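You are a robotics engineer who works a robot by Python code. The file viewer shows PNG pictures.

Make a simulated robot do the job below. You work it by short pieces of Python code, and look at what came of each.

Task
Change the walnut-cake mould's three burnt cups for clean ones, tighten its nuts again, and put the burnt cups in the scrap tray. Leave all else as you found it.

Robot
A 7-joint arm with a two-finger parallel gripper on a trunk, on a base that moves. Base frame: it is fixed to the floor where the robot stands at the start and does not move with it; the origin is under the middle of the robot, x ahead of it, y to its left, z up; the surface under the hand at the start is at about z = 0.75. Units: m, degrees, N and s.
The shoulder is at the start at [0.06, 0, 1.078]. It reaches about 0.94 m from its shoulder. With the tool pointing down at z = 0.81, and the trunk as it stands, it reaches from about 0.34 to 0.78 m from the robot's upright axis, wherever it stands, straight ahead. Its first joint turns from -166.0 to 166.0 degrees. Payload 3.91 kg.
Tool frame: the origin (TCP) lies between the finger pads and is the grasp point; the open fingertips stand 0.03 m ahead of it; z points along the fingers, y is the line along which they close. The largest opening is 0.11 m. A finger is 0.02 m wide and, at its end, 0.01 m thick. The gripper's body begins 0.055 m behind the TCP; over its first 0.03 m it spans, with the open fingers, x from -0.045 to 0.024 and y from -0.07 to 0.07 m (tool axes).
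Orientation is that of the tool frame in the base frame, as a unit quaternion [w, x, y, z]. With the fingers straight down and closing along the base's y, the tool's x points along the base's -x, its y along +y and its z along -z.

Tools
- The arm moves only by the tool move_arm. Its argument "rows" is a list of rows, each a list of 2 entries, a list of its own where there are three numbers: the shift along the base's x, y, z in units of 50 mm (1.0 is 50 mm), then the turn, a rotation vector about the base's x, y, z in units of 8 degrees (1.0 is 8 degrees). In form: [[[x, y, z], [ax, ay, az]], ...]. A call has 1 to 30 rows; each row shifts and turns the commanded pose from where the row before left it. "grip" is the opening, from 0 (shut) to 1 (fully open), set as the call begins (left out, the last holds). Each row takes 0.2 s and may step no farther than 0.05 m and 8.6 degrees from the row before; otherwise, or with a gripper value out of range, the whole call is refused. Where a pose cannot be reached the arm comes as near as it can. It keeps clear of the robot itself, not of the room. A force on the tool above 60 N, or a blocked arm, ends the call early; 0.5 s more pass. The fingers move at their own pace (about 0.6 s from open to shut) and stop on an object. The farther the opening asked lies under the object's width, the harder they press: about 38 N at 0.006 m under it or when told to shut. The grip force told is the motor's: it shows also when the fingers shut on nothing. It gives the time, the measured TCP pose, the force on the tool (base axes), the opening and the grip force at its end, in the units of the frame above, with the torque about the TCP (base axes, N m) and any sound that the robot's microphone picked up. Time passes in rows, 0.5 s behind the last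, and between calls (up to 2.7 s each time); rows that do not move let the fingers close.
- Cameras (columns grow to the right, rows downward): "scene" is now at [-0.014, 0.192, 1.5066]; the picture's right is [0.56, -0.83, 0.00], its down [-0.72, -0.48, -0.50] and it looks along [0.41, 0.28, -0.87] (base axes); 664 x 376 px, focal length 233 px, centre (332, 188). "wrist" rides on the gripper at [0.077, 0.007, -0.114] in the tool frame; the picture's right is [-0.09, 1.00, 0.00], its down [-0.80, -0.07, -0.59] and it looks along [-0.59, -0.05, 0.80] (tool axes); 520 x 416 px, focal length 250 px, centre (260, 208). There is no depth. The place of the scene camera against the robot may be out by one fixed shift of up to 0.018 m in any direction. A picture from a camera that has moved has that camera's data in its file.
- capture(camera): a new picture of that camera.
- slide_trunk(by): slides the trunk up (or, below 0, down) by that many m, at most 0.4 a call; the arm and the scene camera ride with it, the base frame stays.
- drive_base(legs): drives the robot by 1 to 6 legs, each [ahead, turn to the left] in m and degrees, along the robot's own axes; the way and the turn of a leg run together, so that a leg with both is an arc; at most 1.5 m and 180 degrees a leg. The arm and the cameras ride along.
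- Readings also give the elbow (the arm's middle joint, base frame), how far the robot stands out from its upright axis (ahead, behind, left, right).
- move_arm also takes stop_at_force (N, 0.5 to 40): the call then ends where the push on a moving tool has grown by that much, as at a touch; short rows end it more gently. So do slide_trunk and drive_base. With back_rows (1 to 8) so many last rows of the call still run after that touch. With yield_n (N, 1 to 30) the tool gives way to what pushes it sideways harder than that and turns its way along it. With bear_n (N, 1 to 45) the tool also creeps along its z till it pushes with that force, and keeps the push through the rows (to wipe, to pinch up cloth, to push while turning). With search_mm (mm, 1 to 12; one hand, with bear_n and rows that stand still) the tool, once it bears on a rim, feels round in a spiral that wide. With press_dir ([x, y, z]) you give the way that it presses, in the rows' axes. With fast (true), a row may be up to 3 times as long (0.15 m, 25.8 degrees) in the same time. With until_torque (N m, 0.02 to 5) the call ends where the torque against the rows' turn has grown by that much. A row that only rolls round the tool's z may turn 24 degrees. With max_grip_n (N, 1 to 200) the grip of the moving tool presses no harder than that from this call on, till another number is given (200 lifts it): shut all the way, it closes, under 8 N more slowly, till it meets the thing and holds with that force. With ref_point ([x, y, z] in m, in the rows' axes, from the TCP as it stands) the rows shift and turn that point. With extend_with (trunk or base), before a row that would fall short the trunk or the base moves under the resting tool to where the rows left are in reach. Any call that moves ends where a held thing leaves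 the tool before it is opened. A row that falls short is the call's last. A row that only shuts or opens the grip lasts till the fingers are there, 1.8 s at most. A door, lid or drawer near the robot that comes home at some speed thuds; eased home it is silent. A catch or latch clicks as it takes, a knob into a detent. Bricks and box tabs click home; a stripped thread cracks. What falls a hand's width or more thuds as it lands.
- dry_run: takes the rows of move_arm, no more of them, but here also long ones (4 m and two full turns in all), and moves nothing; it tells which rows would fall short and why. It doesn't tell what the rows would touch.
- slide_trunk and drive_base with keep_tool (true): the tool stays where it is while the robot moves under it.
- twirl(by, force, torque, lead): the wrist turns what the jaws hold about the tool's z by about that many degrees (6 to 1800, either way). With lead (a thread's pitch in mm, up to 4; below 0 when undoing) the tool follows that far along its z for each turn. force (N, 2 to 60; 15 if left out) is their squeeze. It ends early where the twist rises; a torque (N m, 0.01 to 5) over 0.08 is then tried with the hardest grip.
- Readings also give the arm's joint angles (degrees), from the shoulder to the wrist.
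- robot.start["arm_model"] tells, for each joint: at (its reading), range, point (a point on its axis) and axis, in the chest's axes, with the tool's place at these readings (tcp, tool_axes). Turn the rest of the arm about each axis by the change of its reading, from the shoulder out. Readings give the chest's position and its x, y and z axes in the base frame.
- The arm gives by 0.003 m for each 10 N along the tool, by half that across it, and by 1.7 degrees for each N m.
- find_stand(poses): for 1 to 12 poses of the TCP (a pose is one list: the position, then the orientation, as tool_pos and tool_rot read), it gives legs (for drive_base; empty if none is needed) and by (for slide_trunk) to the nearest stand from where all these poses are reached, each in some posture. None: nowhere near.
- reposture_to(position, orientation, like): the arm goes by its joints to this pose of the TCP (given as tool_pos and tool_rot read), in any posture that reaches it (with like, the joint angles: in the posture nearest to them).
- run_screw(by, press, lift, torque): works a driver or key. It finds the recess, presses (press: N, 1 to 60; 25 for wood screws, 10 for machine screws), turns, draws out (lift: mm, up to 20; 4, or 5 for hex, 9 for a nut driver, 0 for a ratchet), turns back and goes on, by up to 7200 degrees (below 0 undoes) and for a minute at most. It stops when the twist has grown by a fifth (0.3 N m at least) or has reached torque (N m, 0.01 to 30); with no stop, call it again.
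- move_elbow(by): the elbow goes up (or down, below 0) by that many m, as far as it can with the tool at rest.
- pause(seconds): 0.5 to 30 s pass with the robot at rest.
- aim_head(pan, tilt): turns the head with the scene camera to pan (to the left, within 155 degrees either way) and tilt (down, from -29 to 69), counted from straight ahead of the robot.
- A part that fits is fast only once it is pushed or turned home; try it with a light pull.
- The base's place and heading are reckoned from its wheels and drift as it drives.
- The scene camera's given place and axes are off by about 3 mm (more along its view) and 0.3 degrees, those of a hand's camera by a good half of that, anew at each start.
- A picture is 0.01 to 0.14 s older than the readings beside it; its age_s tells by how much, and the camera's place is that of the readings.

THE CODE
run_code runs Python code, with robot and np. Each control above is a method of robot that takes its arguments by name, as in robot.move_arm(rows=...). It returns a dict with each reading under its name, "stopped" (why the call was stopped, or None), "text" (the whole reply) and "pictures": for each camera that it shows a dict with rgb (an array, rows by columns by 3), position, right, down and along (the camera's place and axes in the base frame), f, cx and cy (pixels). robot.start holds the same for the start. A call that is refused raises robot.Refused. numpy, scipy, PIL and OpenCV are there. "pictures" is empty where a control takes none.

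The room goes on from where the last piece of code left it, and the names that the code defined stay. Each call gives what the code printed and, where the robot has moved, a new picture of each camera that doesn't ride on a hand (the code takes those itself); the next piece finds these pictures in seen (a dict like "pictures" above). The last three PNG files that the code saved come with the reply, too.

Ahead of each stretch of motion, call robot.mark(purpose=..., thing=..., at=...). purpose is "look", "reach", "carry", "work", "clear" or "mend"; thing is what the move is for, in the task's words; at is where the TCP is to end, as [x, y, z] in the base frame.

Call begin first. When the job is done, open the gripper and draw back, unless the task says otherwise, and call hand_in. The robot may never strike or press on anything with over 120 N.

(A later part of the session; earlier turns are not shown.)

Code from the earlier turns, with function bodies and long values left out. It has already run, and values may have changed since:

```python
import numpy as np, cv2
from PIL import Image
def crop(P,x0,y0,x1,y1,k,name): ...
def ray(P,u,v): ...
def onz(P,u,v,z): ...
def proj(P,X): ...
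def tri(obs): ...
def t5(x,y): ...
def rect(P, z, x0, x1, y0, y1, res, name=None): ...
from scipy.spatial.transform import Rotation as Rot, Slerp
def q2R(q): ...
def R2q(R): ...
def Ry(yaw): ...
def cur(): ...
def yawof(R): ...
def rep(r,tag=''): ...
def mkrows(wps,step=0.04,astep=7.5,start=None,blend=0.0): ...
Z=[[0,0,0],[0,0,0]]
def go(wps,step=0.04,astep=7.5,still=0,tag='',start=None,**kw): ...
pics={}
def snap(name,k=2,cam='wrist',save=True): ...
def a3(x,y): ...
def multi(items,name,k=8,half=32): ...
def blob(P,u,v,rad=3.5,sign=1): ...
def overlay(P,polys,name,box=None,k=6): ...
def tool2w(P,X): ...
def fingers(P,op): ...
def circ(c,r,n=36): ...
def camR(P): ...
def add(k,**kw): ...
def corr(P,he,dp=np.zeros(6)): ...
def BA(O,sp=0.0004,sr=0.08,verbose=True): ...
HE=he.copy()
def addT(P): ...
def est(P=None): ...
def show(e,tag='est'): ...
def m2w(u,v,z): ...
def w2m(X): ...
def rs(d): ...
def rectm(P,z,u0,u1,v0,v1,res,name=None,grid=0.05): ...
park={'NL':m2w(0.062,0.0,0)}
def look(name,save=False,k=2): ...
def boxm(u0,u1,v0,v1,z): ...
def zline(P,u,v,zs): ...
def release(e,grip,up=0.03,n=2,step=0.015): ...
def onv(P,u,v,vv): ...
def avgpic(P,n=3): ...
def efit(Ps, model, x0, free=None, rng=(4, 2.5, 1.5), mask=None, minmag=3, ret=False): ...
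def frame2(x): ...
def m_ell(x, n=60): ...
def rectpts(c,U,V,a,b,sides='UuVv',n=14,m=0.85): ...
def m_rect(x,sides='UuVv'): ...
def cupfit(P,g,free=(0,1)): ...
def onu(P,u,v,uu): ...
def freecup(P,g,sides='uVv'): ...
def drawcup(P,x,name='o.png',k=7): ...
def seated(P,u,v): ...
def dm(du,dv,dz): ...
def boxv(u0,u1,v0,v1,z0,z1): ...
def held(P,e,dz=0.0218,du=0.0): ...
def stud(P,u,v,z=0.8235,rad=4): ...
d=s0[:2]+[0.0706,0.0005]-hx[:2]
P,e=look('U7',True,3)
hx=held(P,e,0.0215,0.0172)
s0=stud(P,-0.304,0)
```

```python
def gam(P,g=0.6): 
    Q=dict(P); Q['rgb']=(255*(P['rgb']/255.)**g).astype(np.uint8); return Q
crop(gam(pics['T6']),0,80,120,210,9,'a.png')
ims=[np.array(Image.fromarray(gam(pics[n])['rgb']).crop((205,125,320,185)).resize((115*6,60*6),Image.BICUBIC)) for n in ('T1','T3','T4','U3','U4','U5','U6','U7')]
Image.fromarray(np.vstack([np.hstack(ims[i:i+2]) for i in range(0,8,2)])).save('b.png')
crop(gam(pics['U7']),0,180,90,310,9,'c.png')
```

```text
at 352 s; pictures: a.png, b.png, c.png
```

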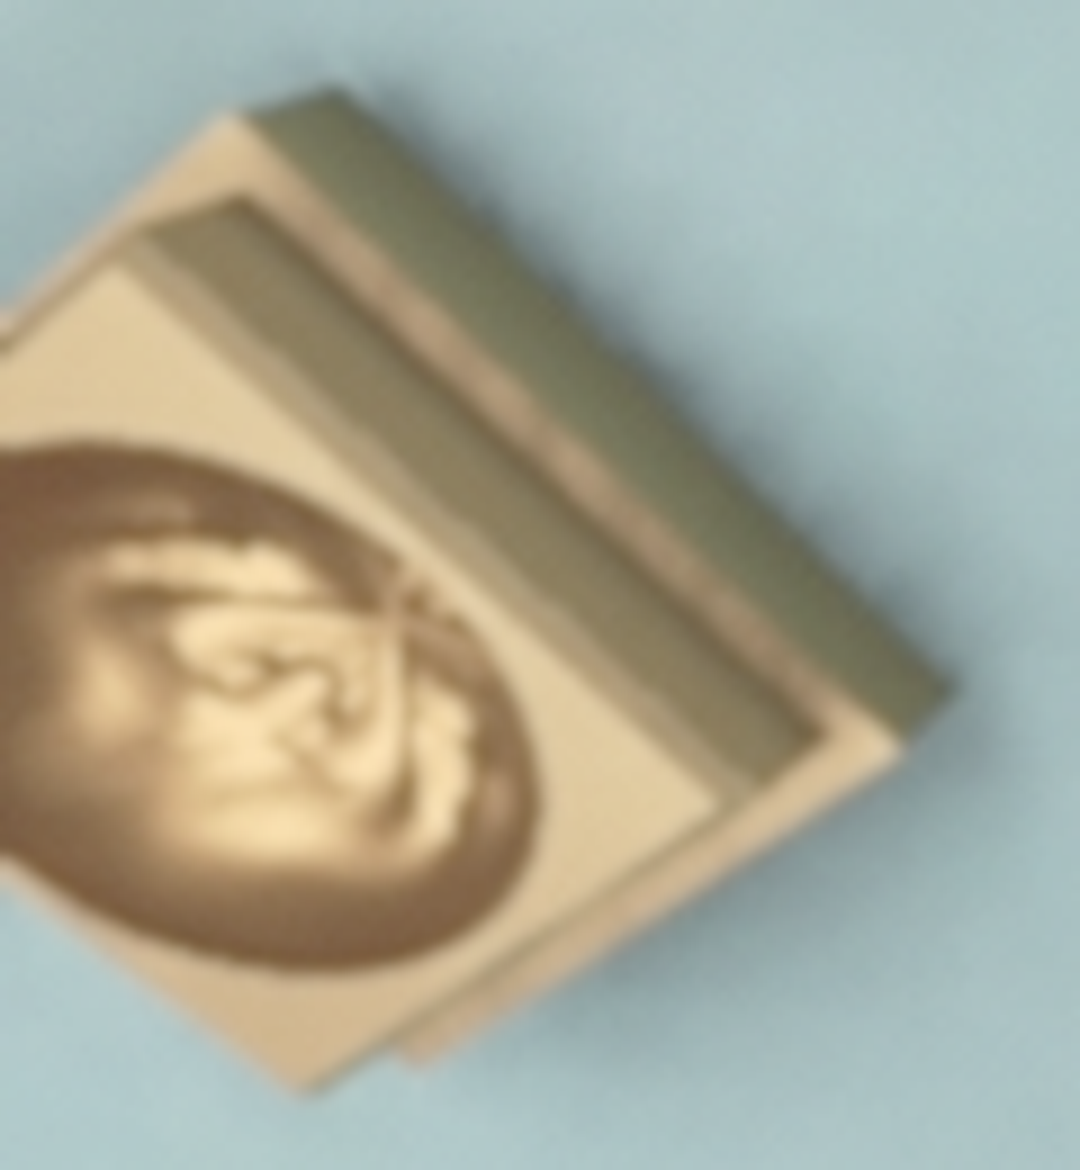

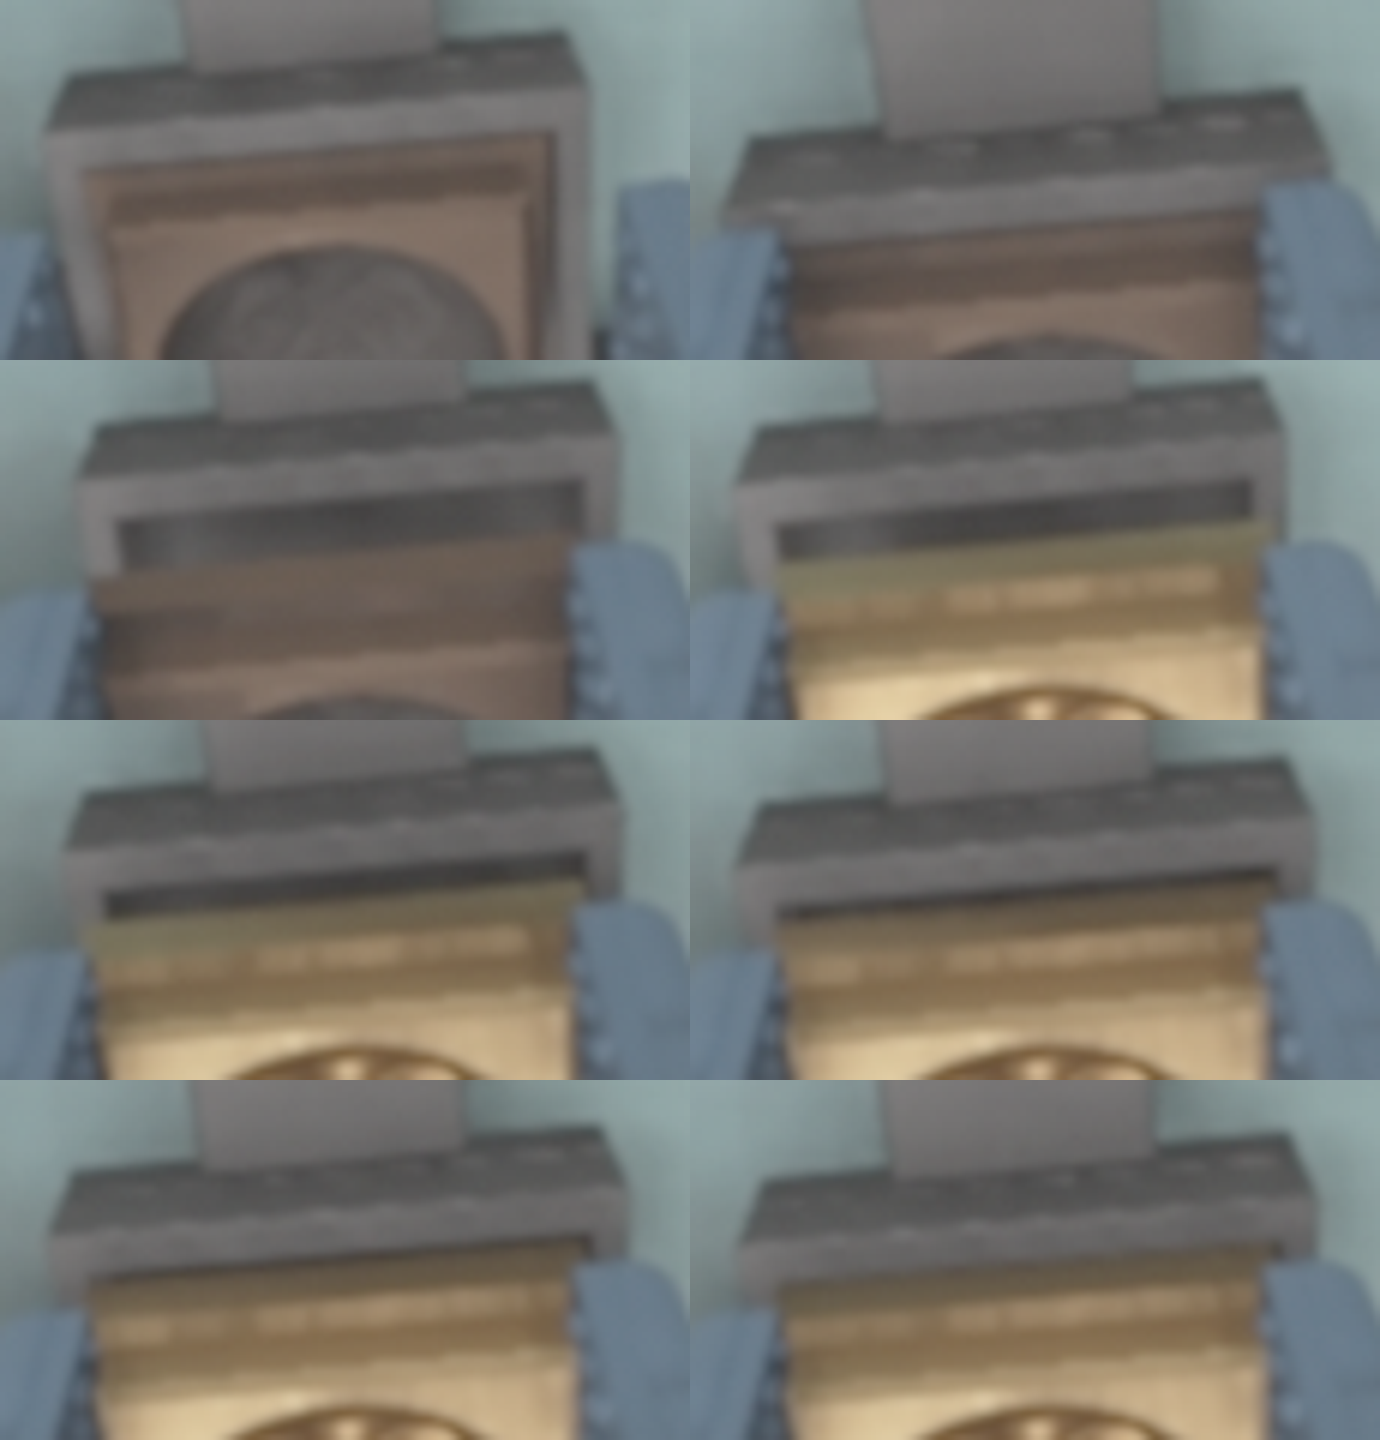

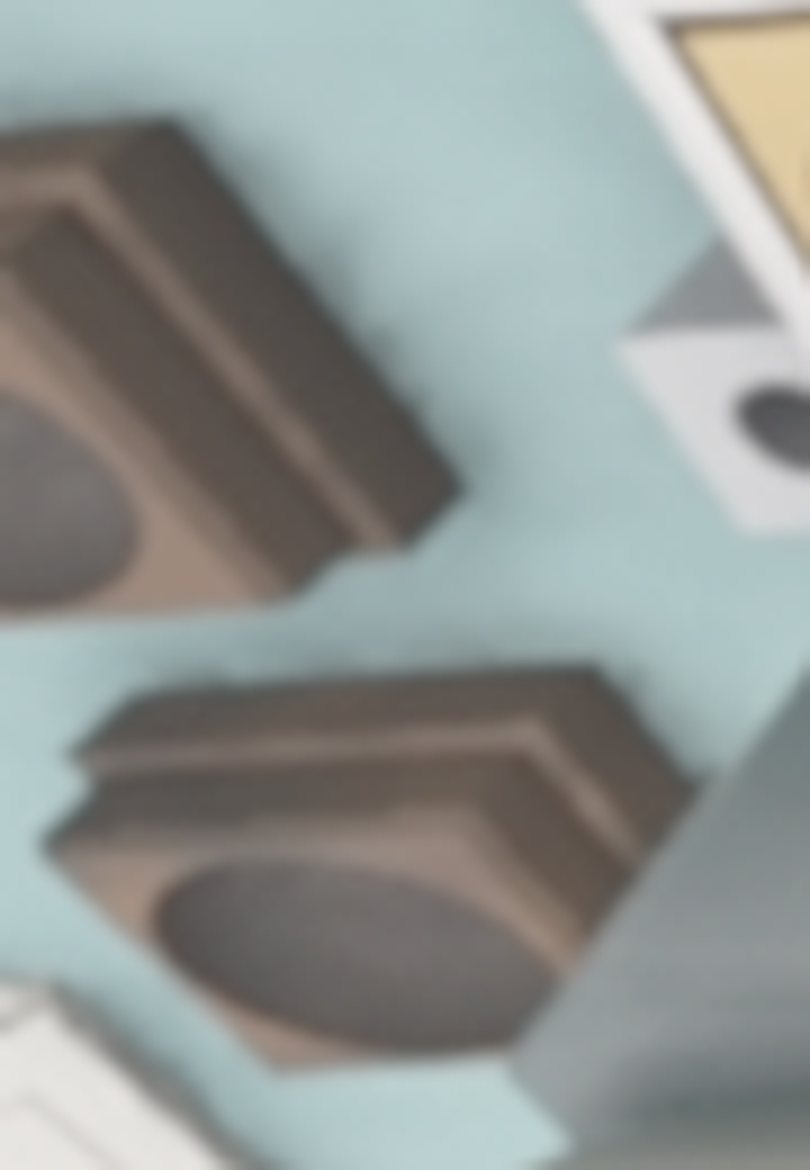

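```python
e=est(pics['U7'])
def row(du=0,dv=0,dz=0,dy=0): return [(dm(du,dv,dz)/0.05).tolist(),[0,0,dy/8]]
rows=[row(0.0004,0,0,-0.5),Z,Z,Z,row(0.0003,-0.0002),Z,Z,Z,row(-0.0003,-0.0002)]+[Z]*6
r=rep(robot.move_arm(rows=rows,bear_n=3,ref_point=dm(0.0173,0,0).tolist()))
P,e=look('U8',True,3); avgpic(P); print(w2m(e[0]))
hx=held(P,e,0.0215,0.0172); s0=stud(P,-0.304,0); print('off',s0[:2]+[0.0706,0.0005]-hx[:2],stud(P,-0.304,0.104)-s0)
```

```text
t=354.8 pos [0.3468 0.1386 0.8551] yaw 100.3 z [ 0.0044 -0.001  -1.    ] F [-0.9, 1.8, -0.3] M [0.06, 0.0, 0.09] open 0.0494 gf 37.4 stop None
    mean force : [-0.62, 2.52, -0.51]
    joints allow a turn about the tool's z of : [320.0, -170.0]
U8 [0.347  0.1385 0.8549] yaw 100.33 [ 0.0055  0.0005 -1.    ]
[-0.2507  0.0005  0.8549]
held (array([-0.2334,  0.0009,  0.8334, -0.4664,  0.0183,  0.0218]), np.float64(0.008714381718819419), 60) in hand [ 0.0173  0.0004 -0.0216]
off [0.0002 0.0007] [-0.0004  0.1023  0.    ]
at 355 s; pictures: scene, U8.png
```

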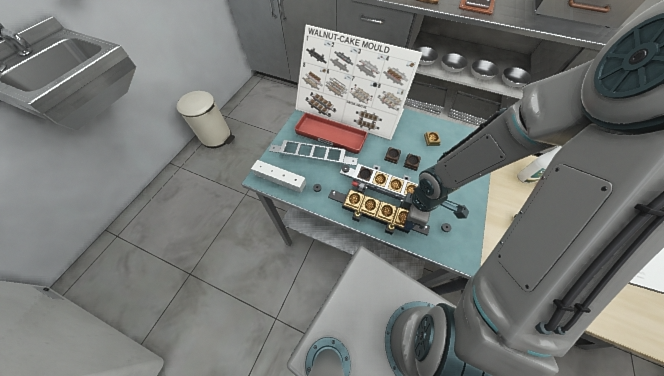

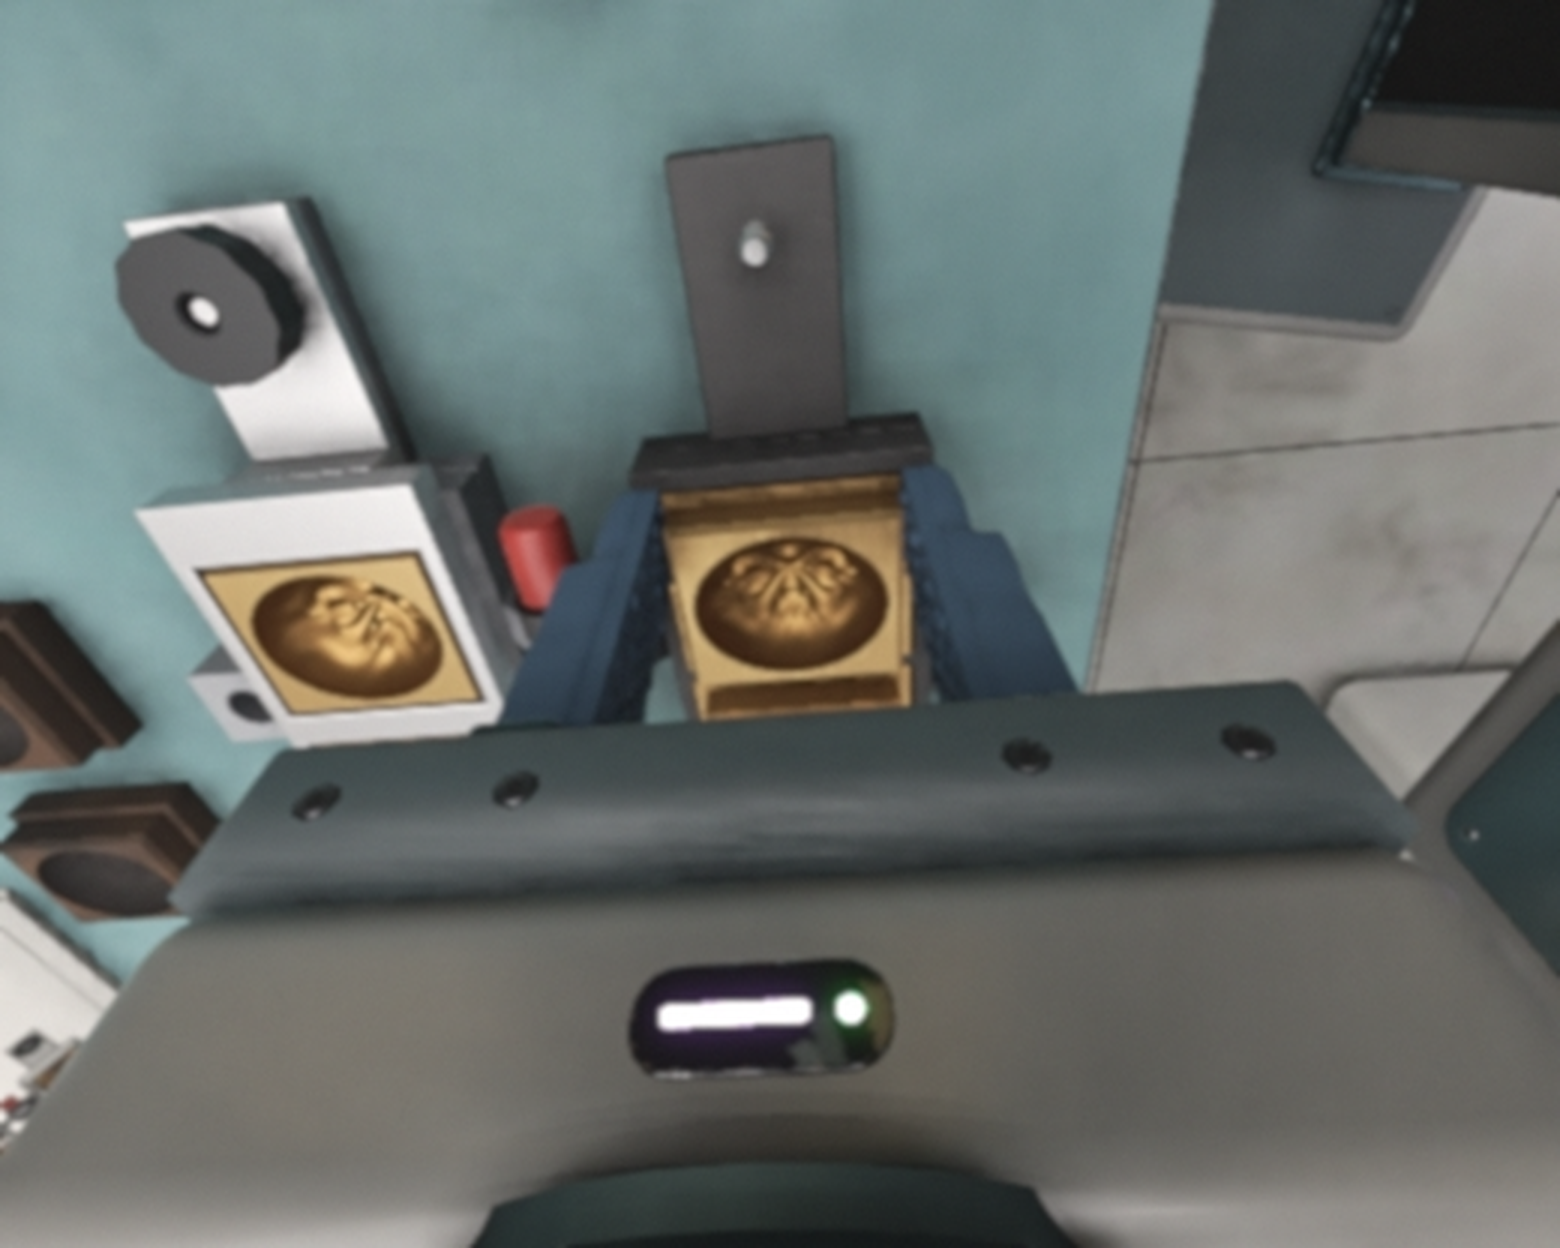

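```python
robot.mark(purpose='clear',thing='second clean cup',at=(e[0]+[0,0,0.04]).tolist())
e1=release(e,0.53,0.04,step=0.014)
P,e=look('V1',True,3); avgpic(P)
for u in (-0.233,-0.179): seated(P,u,0)
print(stud(P,-0.304,0))
fe=park['frameN']; fm=w2m(fe[0]); print(fm,yawof(fe[1]))
robot.mark(purpose='reach',thing='near retaining frame of the mould',at=fe[0].tolist())
r=go([(m2w(-0.22,0.01,0.915),101.5),(m2w(0.10,0.115,0.915),111.5),(m2w(fm[0]-0.003,fm[1]-0.001,0.895),112.7,0.025),(m2w(fm[0],fm[1],0.872),112.7,0.012)],start=e,still=2,grip=0.68)
P,e=look('V2',True,3); avgpic(P); print(w2m(e[0]))
```

```text
release t=356.5 pos [0.3463 0.1383 0.8952] yaw 100.4 z [ 0.0069  0.002  -1.    ] F [-0.1, 0.2, 0.0] M [0.01, 0.0, -0.01] open 0.0583 gf 0.1 stop None
    joints allow a turn about the tool's z of : [310.0, -160.0]
V1 [0.3475 0.1397 0.8962] yaw 100.33 [ 0.0057  0.0013 -1.    ]
seated (array([-0.232 ,  0.0007,  0.8321,  0.    ,  0.0183,  0.0218]), np.float64(0.013940429005722092), 60) (array([-0.232 ,  0.0007,  0.8221, -0.0833,  0.025 ,  0.0281]), np.float64(0.02031612470185719), 28)
seated (array([-0.1776,  0.0008,  0.8318,  0.    ,  0.0183,  0.0218]), np.float64(0.016987916151639415), 43) (array([-0.1776,  0.0008,  0.8218,  0.0659,  0.025 ,  0.028 ]), np.float64(0.04127059335631378), 27)
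[-0.303   0.0005  0.8235]
[0.1374 0.1266 0.8469] 112.70193698260934
 t=359.7 pos [0.3953 0.5417 0.8695] yaw 112.7 z [ 0.0022 -0.0039 -1.    ] F [0.3, -0.9, 0.1] M [-0.02, 0.0, 0.02] open 0.0745 gf 0.2 stop None
    mean force : [-0.16, 0.06, -0.14]
    joints allow a turn about the tool's z of : [250.0, -150.0]
V2 [0.3967 0.5422 0.8686] yaw 112.78 [ 0.0049  0.0001 -1.    ]
[0.1365 0.125  0.8686]
at 360 s; pictures: scene, V1.png, V2.png
```

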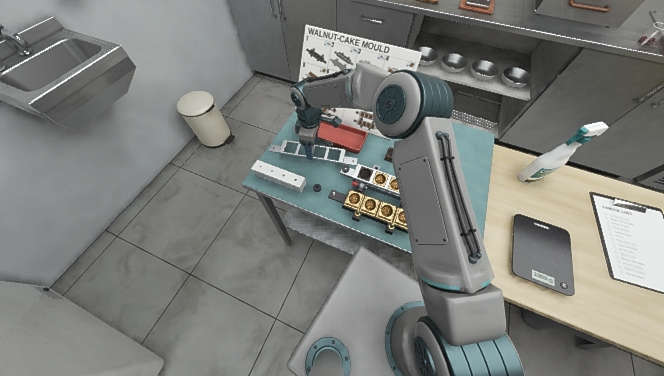

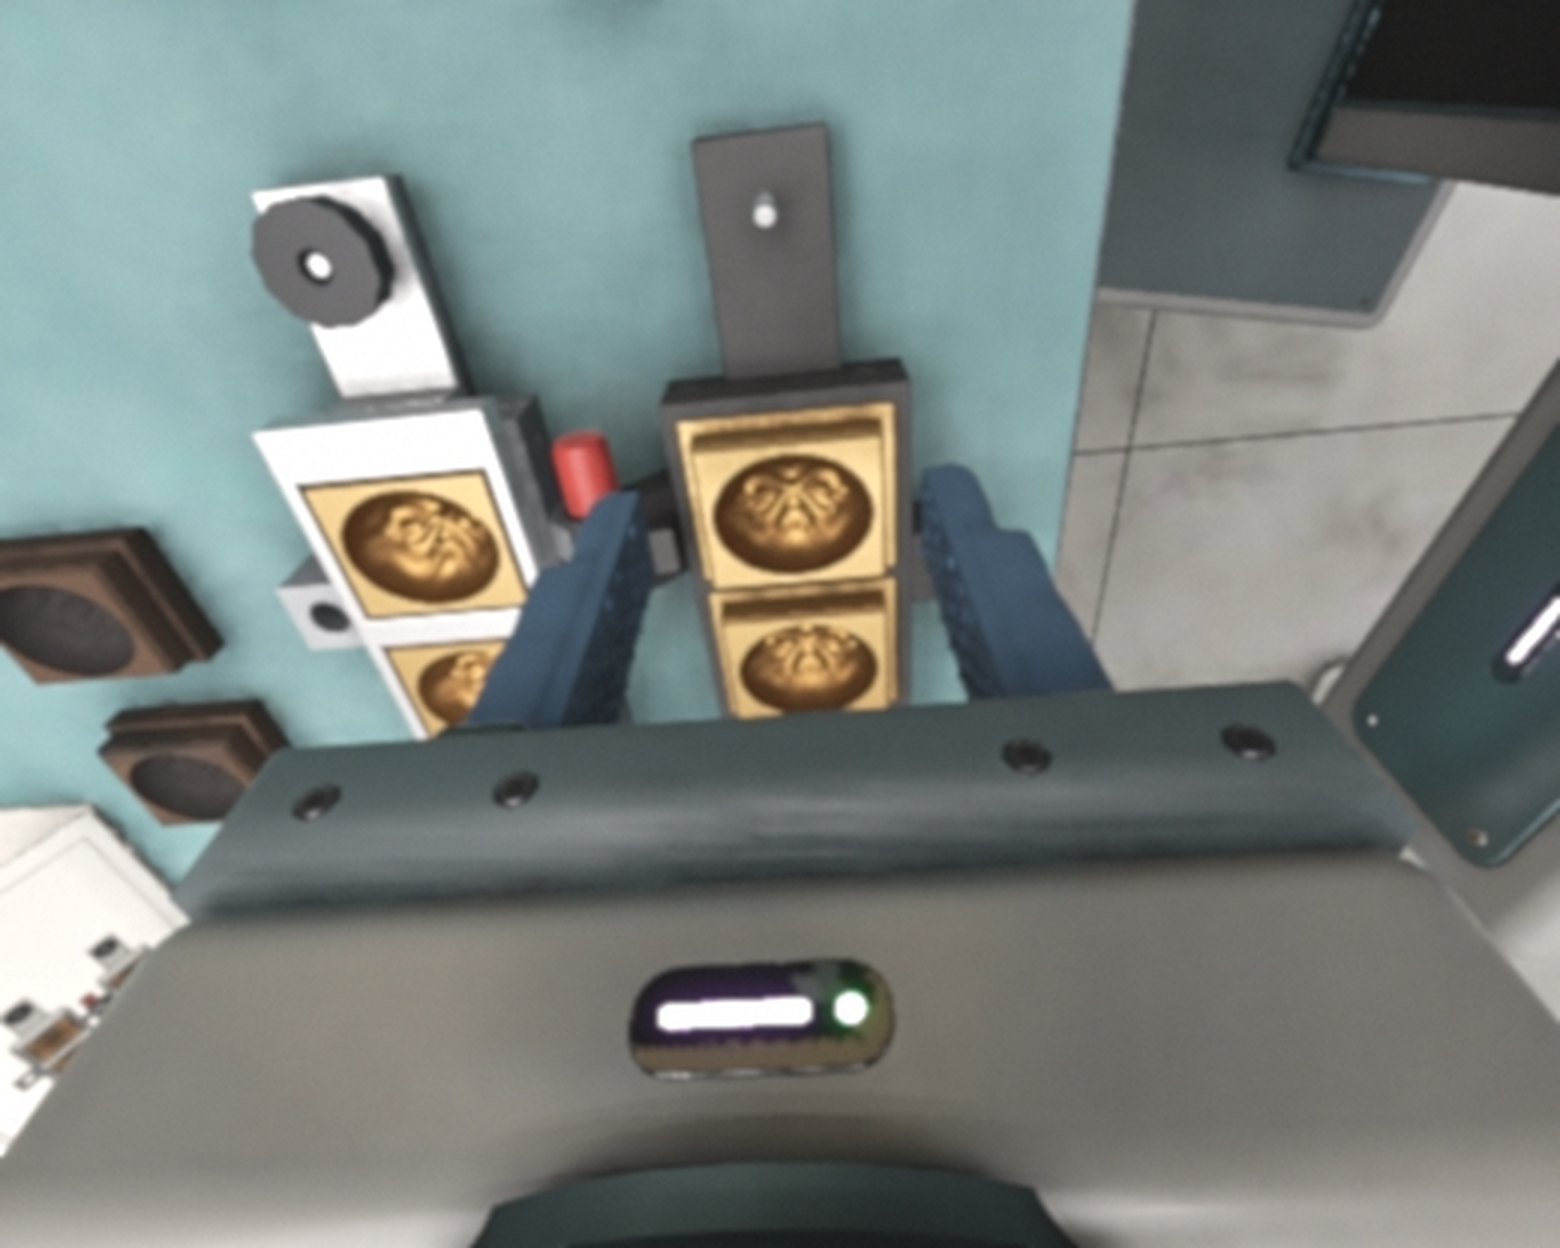

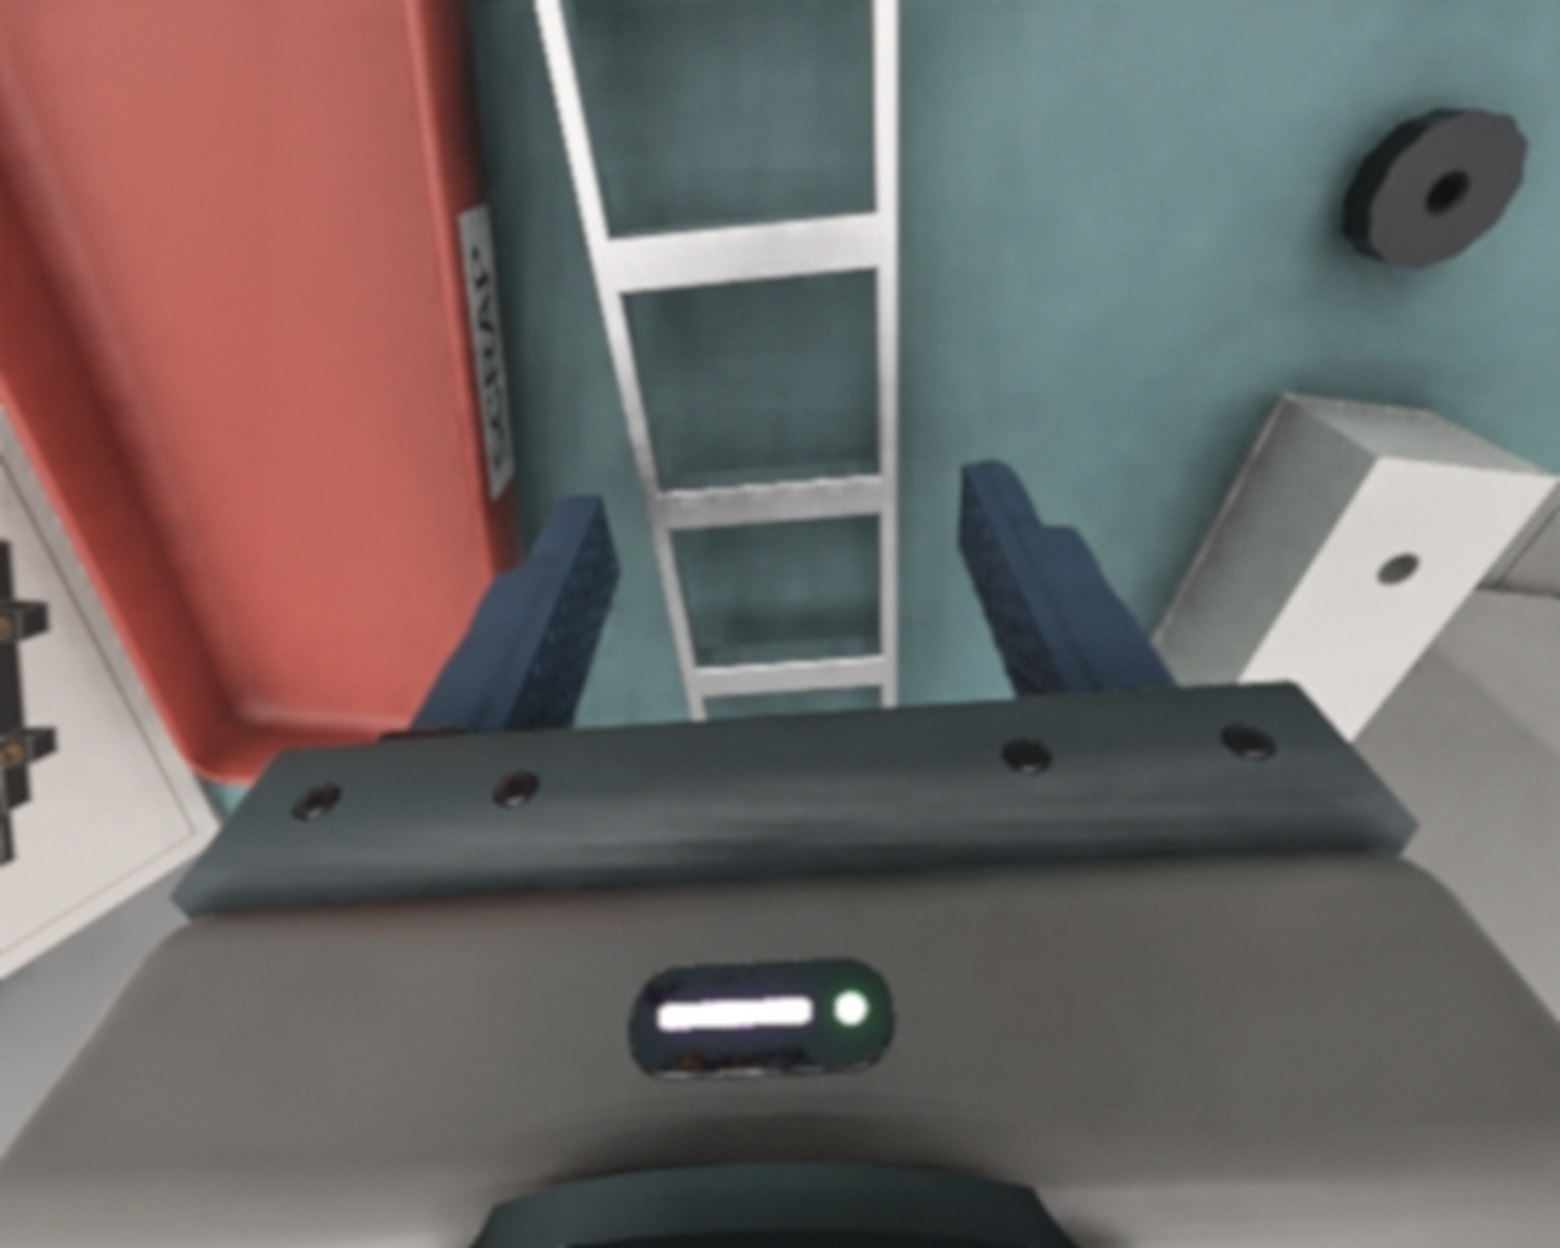

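```python
def m_frame(x):
    # u,v,z,dyaw, w outer, w inner, rib half, pitch
    c,U,V=frame2(x); P_=[];T_=[]; w,wi,hr,pt=x[4:8]
    for k in (-1.5,-.5,.5):
        t=np.linspace(-0.016,0.016,9)[:,None]+k*pt
        for s in (w,-w,wi,-wi): P_.append(c+t*U+s*V); T_.append(0*t+U)
    t=np.linspace(-0.02,0.02,15)[:,None]
    for k in (-1,0,1):
        for s in (hr,-hr): P_.append(c+(k*pt+s)*U+t*V); T_.append(0*t+V)
    return np.vstack(P_),np.vstack(T_)
def nofinger(P,uv): return ~((uv[:,1]>150)&(uv[:,1]<195)&((uv[:,0]<222)|(uv[:,0]>300)))
P7=pics['P7']; m=w2m(est(P7)[0])
f=efit(corr(P7,HE),m_frame,[m[0],m[1],m[2]-0.0215,12,0.0295,0.025,0.005,0.054],[0,1,2,3,4,5,6],rng=(3,2,1.5),mask=nofinger); print(f,f[0][:3]-m)
FD=f[0][4:].copy()
f2=efit(corr(pics['V2'],HE),m_frame,[0.1374,0.1266,0.8245,12,*FD],[0,1,2,3],rng=(3,2,1.5)); print(f2)
f3=efit(corr(pics['P8'],HE),m_frame,[0.1374,0.1266,0.8245,12,*FD],[0,1,2,3],rng=(3,2,1.5),mask=nofinger); print(f3)
overlay(corr(pics['V2'],HE),[[p] for p in m_frame(f2[0])[0]],'o.png',(160,0,340,245),5)
```

```text
(array([ 0.1415,  0.1278,  0.8444, 11.9992,  0.0295,  0.026 ,  0.0046,  0.054 ]), np.float64(0.12977890316956828), 142) [ 0.0015 -0.0001 -0.0223]
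(array([ 0.1404,  0.1278,  0.823 , 11.9009,  0.0295,  0.026 ,  0.0046,  0.054 ]), np.float64(0.12626157737014948), 190)
(array([ 0.1388,  0.1264,  0.8246, 11.9337,  0.0295,  0.026 ,  0.0046,  0.054 ]), np.float64(0.13220575697412107), 142)
at 360 s; pictures: o.png
```

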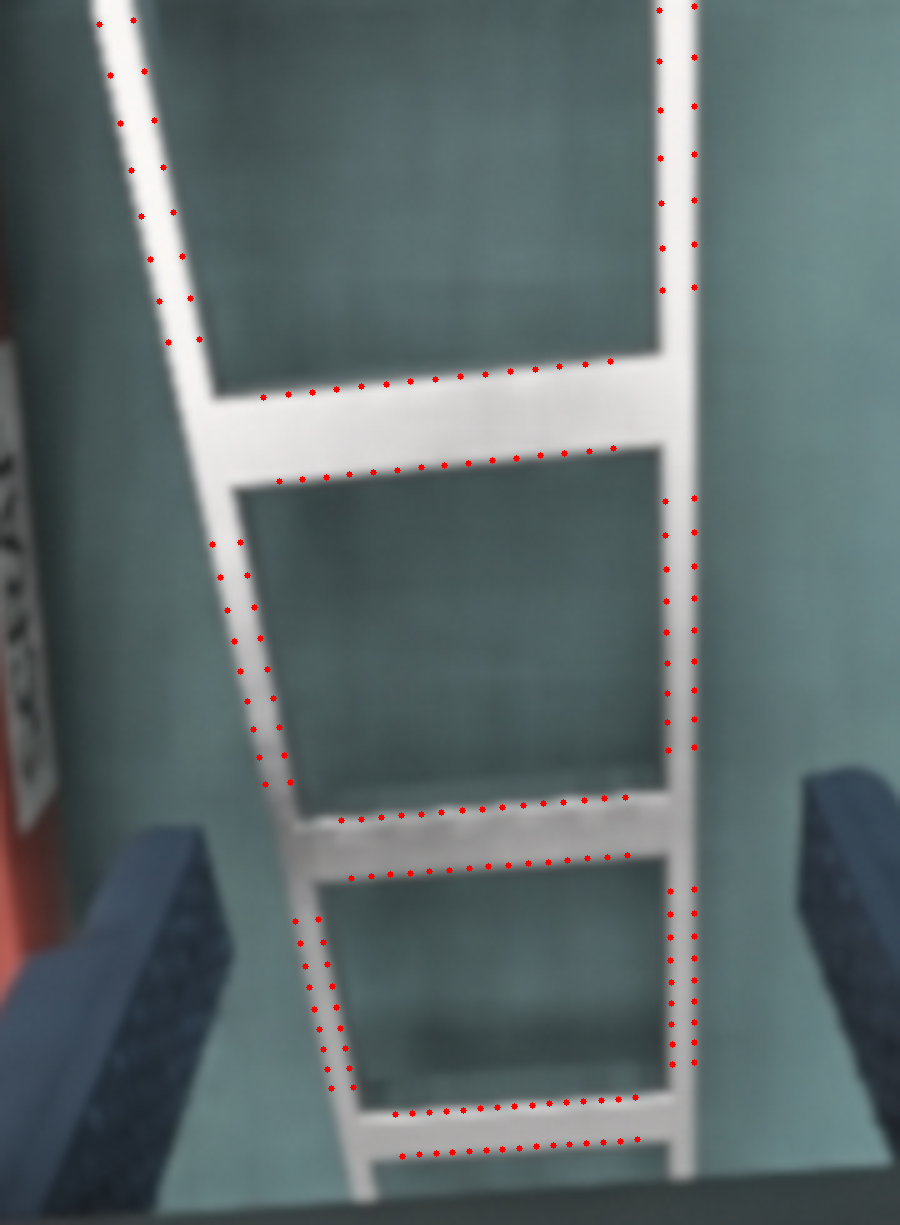

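```python
e=est(pics['V2'])
r=go([(m2w(0.1396,0.128,0.8455),112.7)],step=0.009,start=e,stop_at_force=8,still=1)
P,e=look('V3'); print(w2m(e[0]))
f=efit(corr(P,HE),m_frame,[0.1404,0.1278,0.8235,12,*FD],[0,1,2,3],rng=(3,2,1.5),mask=nofinger); dd=f[0][:3]-w2m(e[0]); print(f,dd)
if not(-0.0235<dd[2]<-0.0205):
    r=go([(e[0]+[0,0,dd[2]+0.022],None)],start=e,still=1)
r=rep(robot.move_arm(rows=[Z]*3,grip=0.0,max_grip_n=40))
P,e=look('V4'); 
f=efit(corr(P,HE),m_frame,[0.1404,0.1278,0.8235,12,*FD],[0,1,2,3],rng=(3,2,1.5),mask=nofinger); dd=f[0][:3]-w2m(e[0]); print(f,dd)
assert 0.056<r['opening']<0.061
robot.mark(purpose='carry',thing='near retaining frame of the mould',at=m2w(-0.152,0,0.854).tolist())
r=go([(e[0]+[0,0,0.05],None,0.017),(m2w(0.125,0.121,0.92),112,0.025),(m2w(-0.13,0.01,0.92),101.6,0.035),(m2w(-0.152,0,0.905),100.8,0.02),(m2w(-0.152,0,0.88),100.8,0.0125)],start=e,still=2)
P,e=look('V5',True,3); avgpic(P); m=w2m(e[0]); print(m)
```

```text
t=361.2 pos [0.3997 0.5465 0.8459] yaw 112.8 z [-0.0061 -0.0056 -1.    ] F [1.1, 1.4, 0.4] M [-0.03, -0.01, -0.03] open 0.0745 gf 0.1 stop None
    joints allow a turn about the tool's z of : [250.0, -150.0]
V3 [0.3984 0.5459 0.8456] yaw 112.71 [-0.0074 -0.0078 -0.9999]
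[0.1398 0.1273 0.8456]
(array([ 0.1401,  0.1263,  0.8237, 11.8671,  0.0295,  0.026 ,  0.0046,  0.054 ]), np.float64(0.12219946394098367), 142) [ 0.0003 -0.0011 -0.0218]
 t=362.1 pos [0.3994 0.5465 0.8459] yaw 112.8 z [-0.0022 -0.0033 -1.    ] F [-0.1, 1.5, 0.6] M [-0.04, 0.05, -0.04] open 0.0584 gf 38.1 stop None
    mean force : [-0.79, 0.35, 0.52]
    joints allow a turn about the tool's z of : [250.0, -150.0]
V4 [0.3992 0.5462 0.8462] yaw 112.80 [ 0.0003 -0.0044 -1.    ]
(array([ 0.1405,  0.1282,  0.8246, 12.0148,  0.0295,  0.026 ,  0.0046,  0.054 ]), np.float64(0.12685578433499592), 141) [ 0.0005  0.     -0.0216]
 t=366.0 pos [0.3281 0.2348 0.8827] yaw 100.9 z [-0.0034  0.0054 -1.    ] F [-1.0, 1.3, -2.2] M [-0.03, 0.0, 0.0] open 0.0584 gf 37.5 stop None
    mean force : [0.04, 0.25, -2.48]
    joints allow a turn about the tool's z of : [300.0, -180.0]
V5 [0.3284 0.233  0.8805] yaw 100.75 [-0.0021  0.0051 -1.    ]
[-0.1544 -0.0001  0.8805]
at 366 s; pictures: scene, V5.png
```

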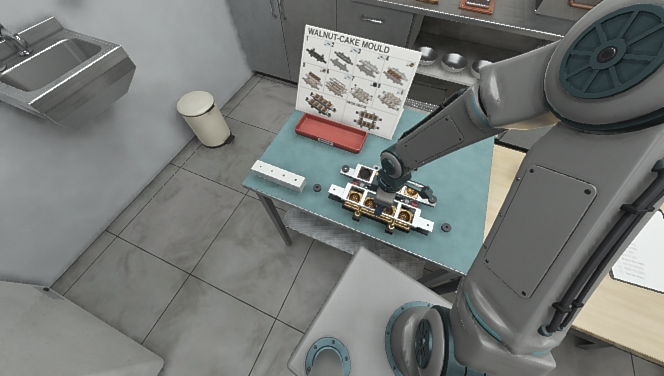

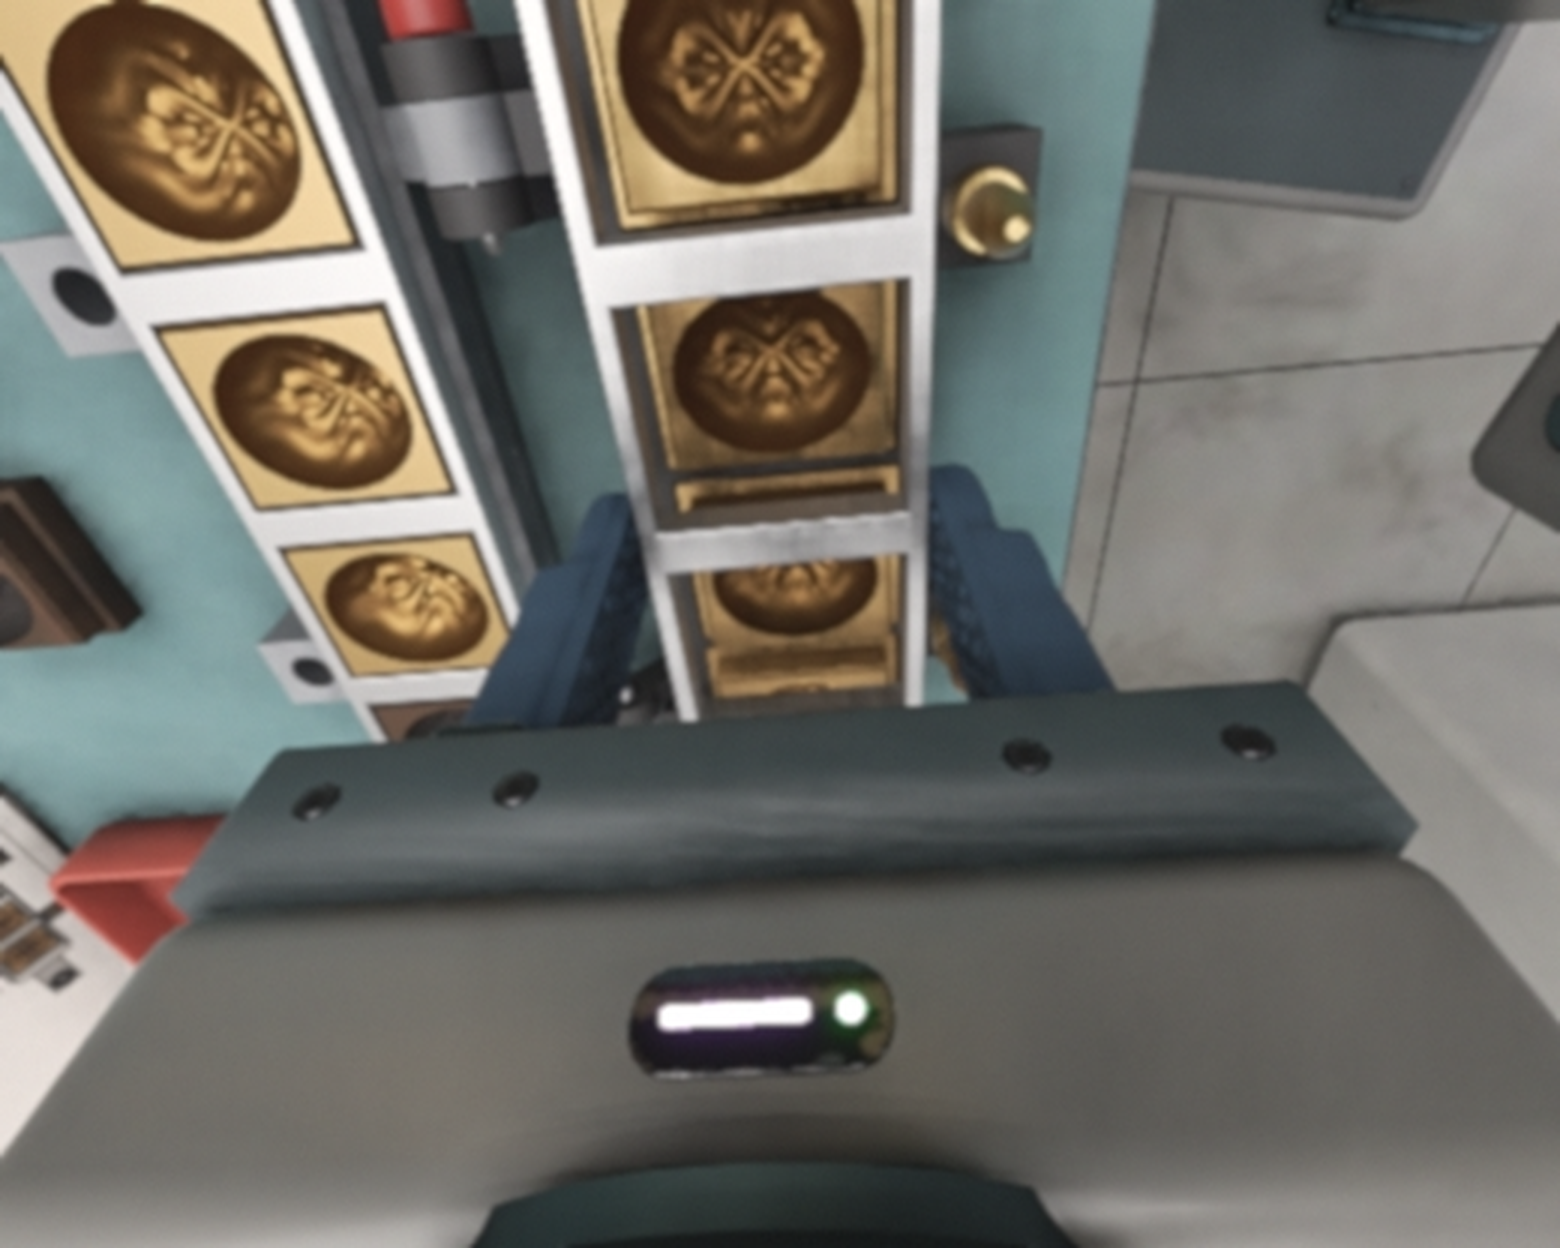

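```python
def m_ells(x,offs):
    c,U,V=frame2(x); t=np.linspace(0,2*np.pi,48,endpoint=False)[:,None]; P_=[];T_=[]
    for du,dv in offs:
        P_.append(c+du*U+dv*V+0.0183*np.cos(t)*U+0.0218*np.sin(t)*V); T_.append(-0.0183*np.sin(t)*U+0.0218*np.cos(t)*V)
    return np.vstack(P_),np.vstack(T_)
def nof2(P,uv): return nofinger(P,uv)&~((uv[:,1]>185)&(uv[:,0]>170-(uv[:,1]-185)*0.45)&(uv[:,0]<222))
far=[(-0.081,0.104),(-0.027,0.104),(0.027,0.104)]
def framerel(P,offs=far,v0=0.0,show_=True):
    Pc=corr(P,HE); e=est(P); m=w2m(e[0])
    a=efit(Pc,lambda x:m_ells(x,offs),[-0.152,v0,0.832,0],[0,1,2,3],rng=(4,2,1.5),mask=nof2)
    b=efit(Pc,m_frame,[m[0],m[1],m[2]-0.0218,yawof(e[1])-100.8,*FD],[0,1,2,3],rng=(3,2,1.5),mask=nofinger)
    rel=b[0][:4]-a[0][:4]; print('mould',a,'frame',b[0][:4],'rel',rel); return rel
def nearcup(P,u,v=0):
    Pc=corr(P,HE)
    return efit(Pc,m_ell,[u,v,0.832,0,0.0183,0.0218],[0,1],rng=(3,2,1.5))[0][:2]
for n in ('P3','P5','P6','V5'):
    print(n); framerel(pics[n]); print('  near',nearcup(pics[n],-0.233),nearcup(pics[n],-0.179))
```

```text
P3
mould (array([-0.1514, -0.0003,  0.8307, -0.1133]), np.float64(0.10377839863634504), 73) frame [-0.1518 -0.0007  0.8305 -0.0038] rel [-0.0004 -0.0003 -0.0002  0.1095]
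  near [-0.2324 -0.0008] [-0.1788 -0.0007]
P5
mould (array([-0.1512,  0.0001,  0.8314, -0.1831]), np.float64(0.11843033449498788), 80) frame [-0.1513  0.0009  0.8313 -0.1131] rel [-0.      0.0008 -0.0001  0.07  ]
  near [-0.2322  0.0001] [-0.1785  0.0002]
P6
mould (array([-0.151 , -0.0004,  0.833 ,  0.0058]), np.float64(0.11182585400569654), 95) frame [-0.1514  0.0018  0.858  -0.0275] rel [-0.0004  0.0022  0.0251 -0.0333]
  near [-0.2314 -0.    ] [-0.1773 -0.    ]
V5
mould (array([-0.1531, -0.0005,  0.8309, -0.0271]), np.float64(0.11421758350168813), 96) frame [-0.1538  0.0002  0.8588 -0.1315] rel [-0.0007  0.0006  0.0279 -0.1044]
  near [-0.2342  0.0001] [-0.1803  0.0002]
at 366 s; pictures: none, as the robot has not moved
```

```python
def Rt(yaw,tx=0,ty=0):  # tool z tilted to (tx,ty,-1)
    return Rot.from_rotvec([ty,-tx,0])*Ry(yaw)
print(Rt(100.8,0.001,-0.003).as_matrix()[:,2])
ref=np.array([-0.0003,-0.0001,0,0.08])
P=pics['V5']; e=est(P); d=ref-framerel(P)
r=go([(e[0]+dm(d[0],d[1],-0.007),Rt(yawof(e[1])+d[3],0,-0.002),0.004)],start=e,still=2)
P,e=look('V6'); avgpic(P); d=ref-framerel(P); print(d)
if np.abs(d[:2]).max()<0.0012 and abs(d[3])<0.3:
    Rn=Rot.from_euler('z',d[3],degrees=True)*e[1]
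    r=go([(e[0]+dm(d[0],d[1],-0.0015),Rn,0.003),(e[0]+dm(d[0],d[1],d[2]-0.004),None,0.0025)],start=e,stop_at_force=5)
    P,e=look('V7',True,3); avgpic(P); d=ref-framerel(P); print(d)
```

```text
[ 0.001 -0.003 -1.   ]
mould (array([-0.1531, -0.0005,  0.8309, -0.0271]), np.float64(0.11421758350168813), 96) frame [-0.1538  0.0002  0.8588 -0.1315] rel [-0.0007  0.0006  0.0279 -0.1044]
 t=366.9 pos [0.3269 0.2342 0.8753] yaw 100.7 z [ 0.0031 -0.0026 -1.    ] F [0.2, -0.6, -2.4] M [0.0, -0.01, 0.0] open 0.0584 gf 37.6 stop None
    mean force : [-0.03, -0.31, -2.03]
    joints allow a turn about the tool's z of : [300.0, -180.0]
V6 [0.3275 0.234  0.8756] yaw 100.73 [ 0.0016 -0.001  -1.    ]
mould (array([-0.1518, -0.0004,  0.8324, -0.145 ]), np.float64(0.1186972884839228), 99) frame [-0.1528 -0.0004  0.8539 -0.1103] rel [-0.0009 -0.0001  0.0215  0.0347]
[ 0.0006 -0.     -0.0215  0.0453]
 t=369.7 pos [0.3267 0.2357 0.8538] yaw 100.7 z [ 0.0031 -0.0026 -1.    ] F [0.1, -0.9, -1.9] M [0.04, 0.03, 0.03] open 0.0584 gf 38.6 stop stopped in row 11: the force on the tool changed by as much as was asked; the commanded pose now lies on the row's line, as far along as the tool got
    joints allow a turn about the tool's z of : [300.0, -180.0]
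    stopped in row 11 : the force on the tool changed by as much as was asked; the commanded pose now lies on the row's line, as far along as the tool got
V7 [0.3271 0.2341 0.8546] yaw 100.80 [ 0.0013 -0.002  -1.    ]
mould (array([-0.1524, -0.0001,  0.8328, -0.1293]), np.float64(0.11707637361494233), 84) frame [-0.1526 -0.0009  0.8331 -0.0209] rel [-0.0002 -0.0007  0.0003  0.1084]
[-0.0001  0.0006 -0.0003 -0.0284]
at 370 s; pictures: scene, V7.png
```

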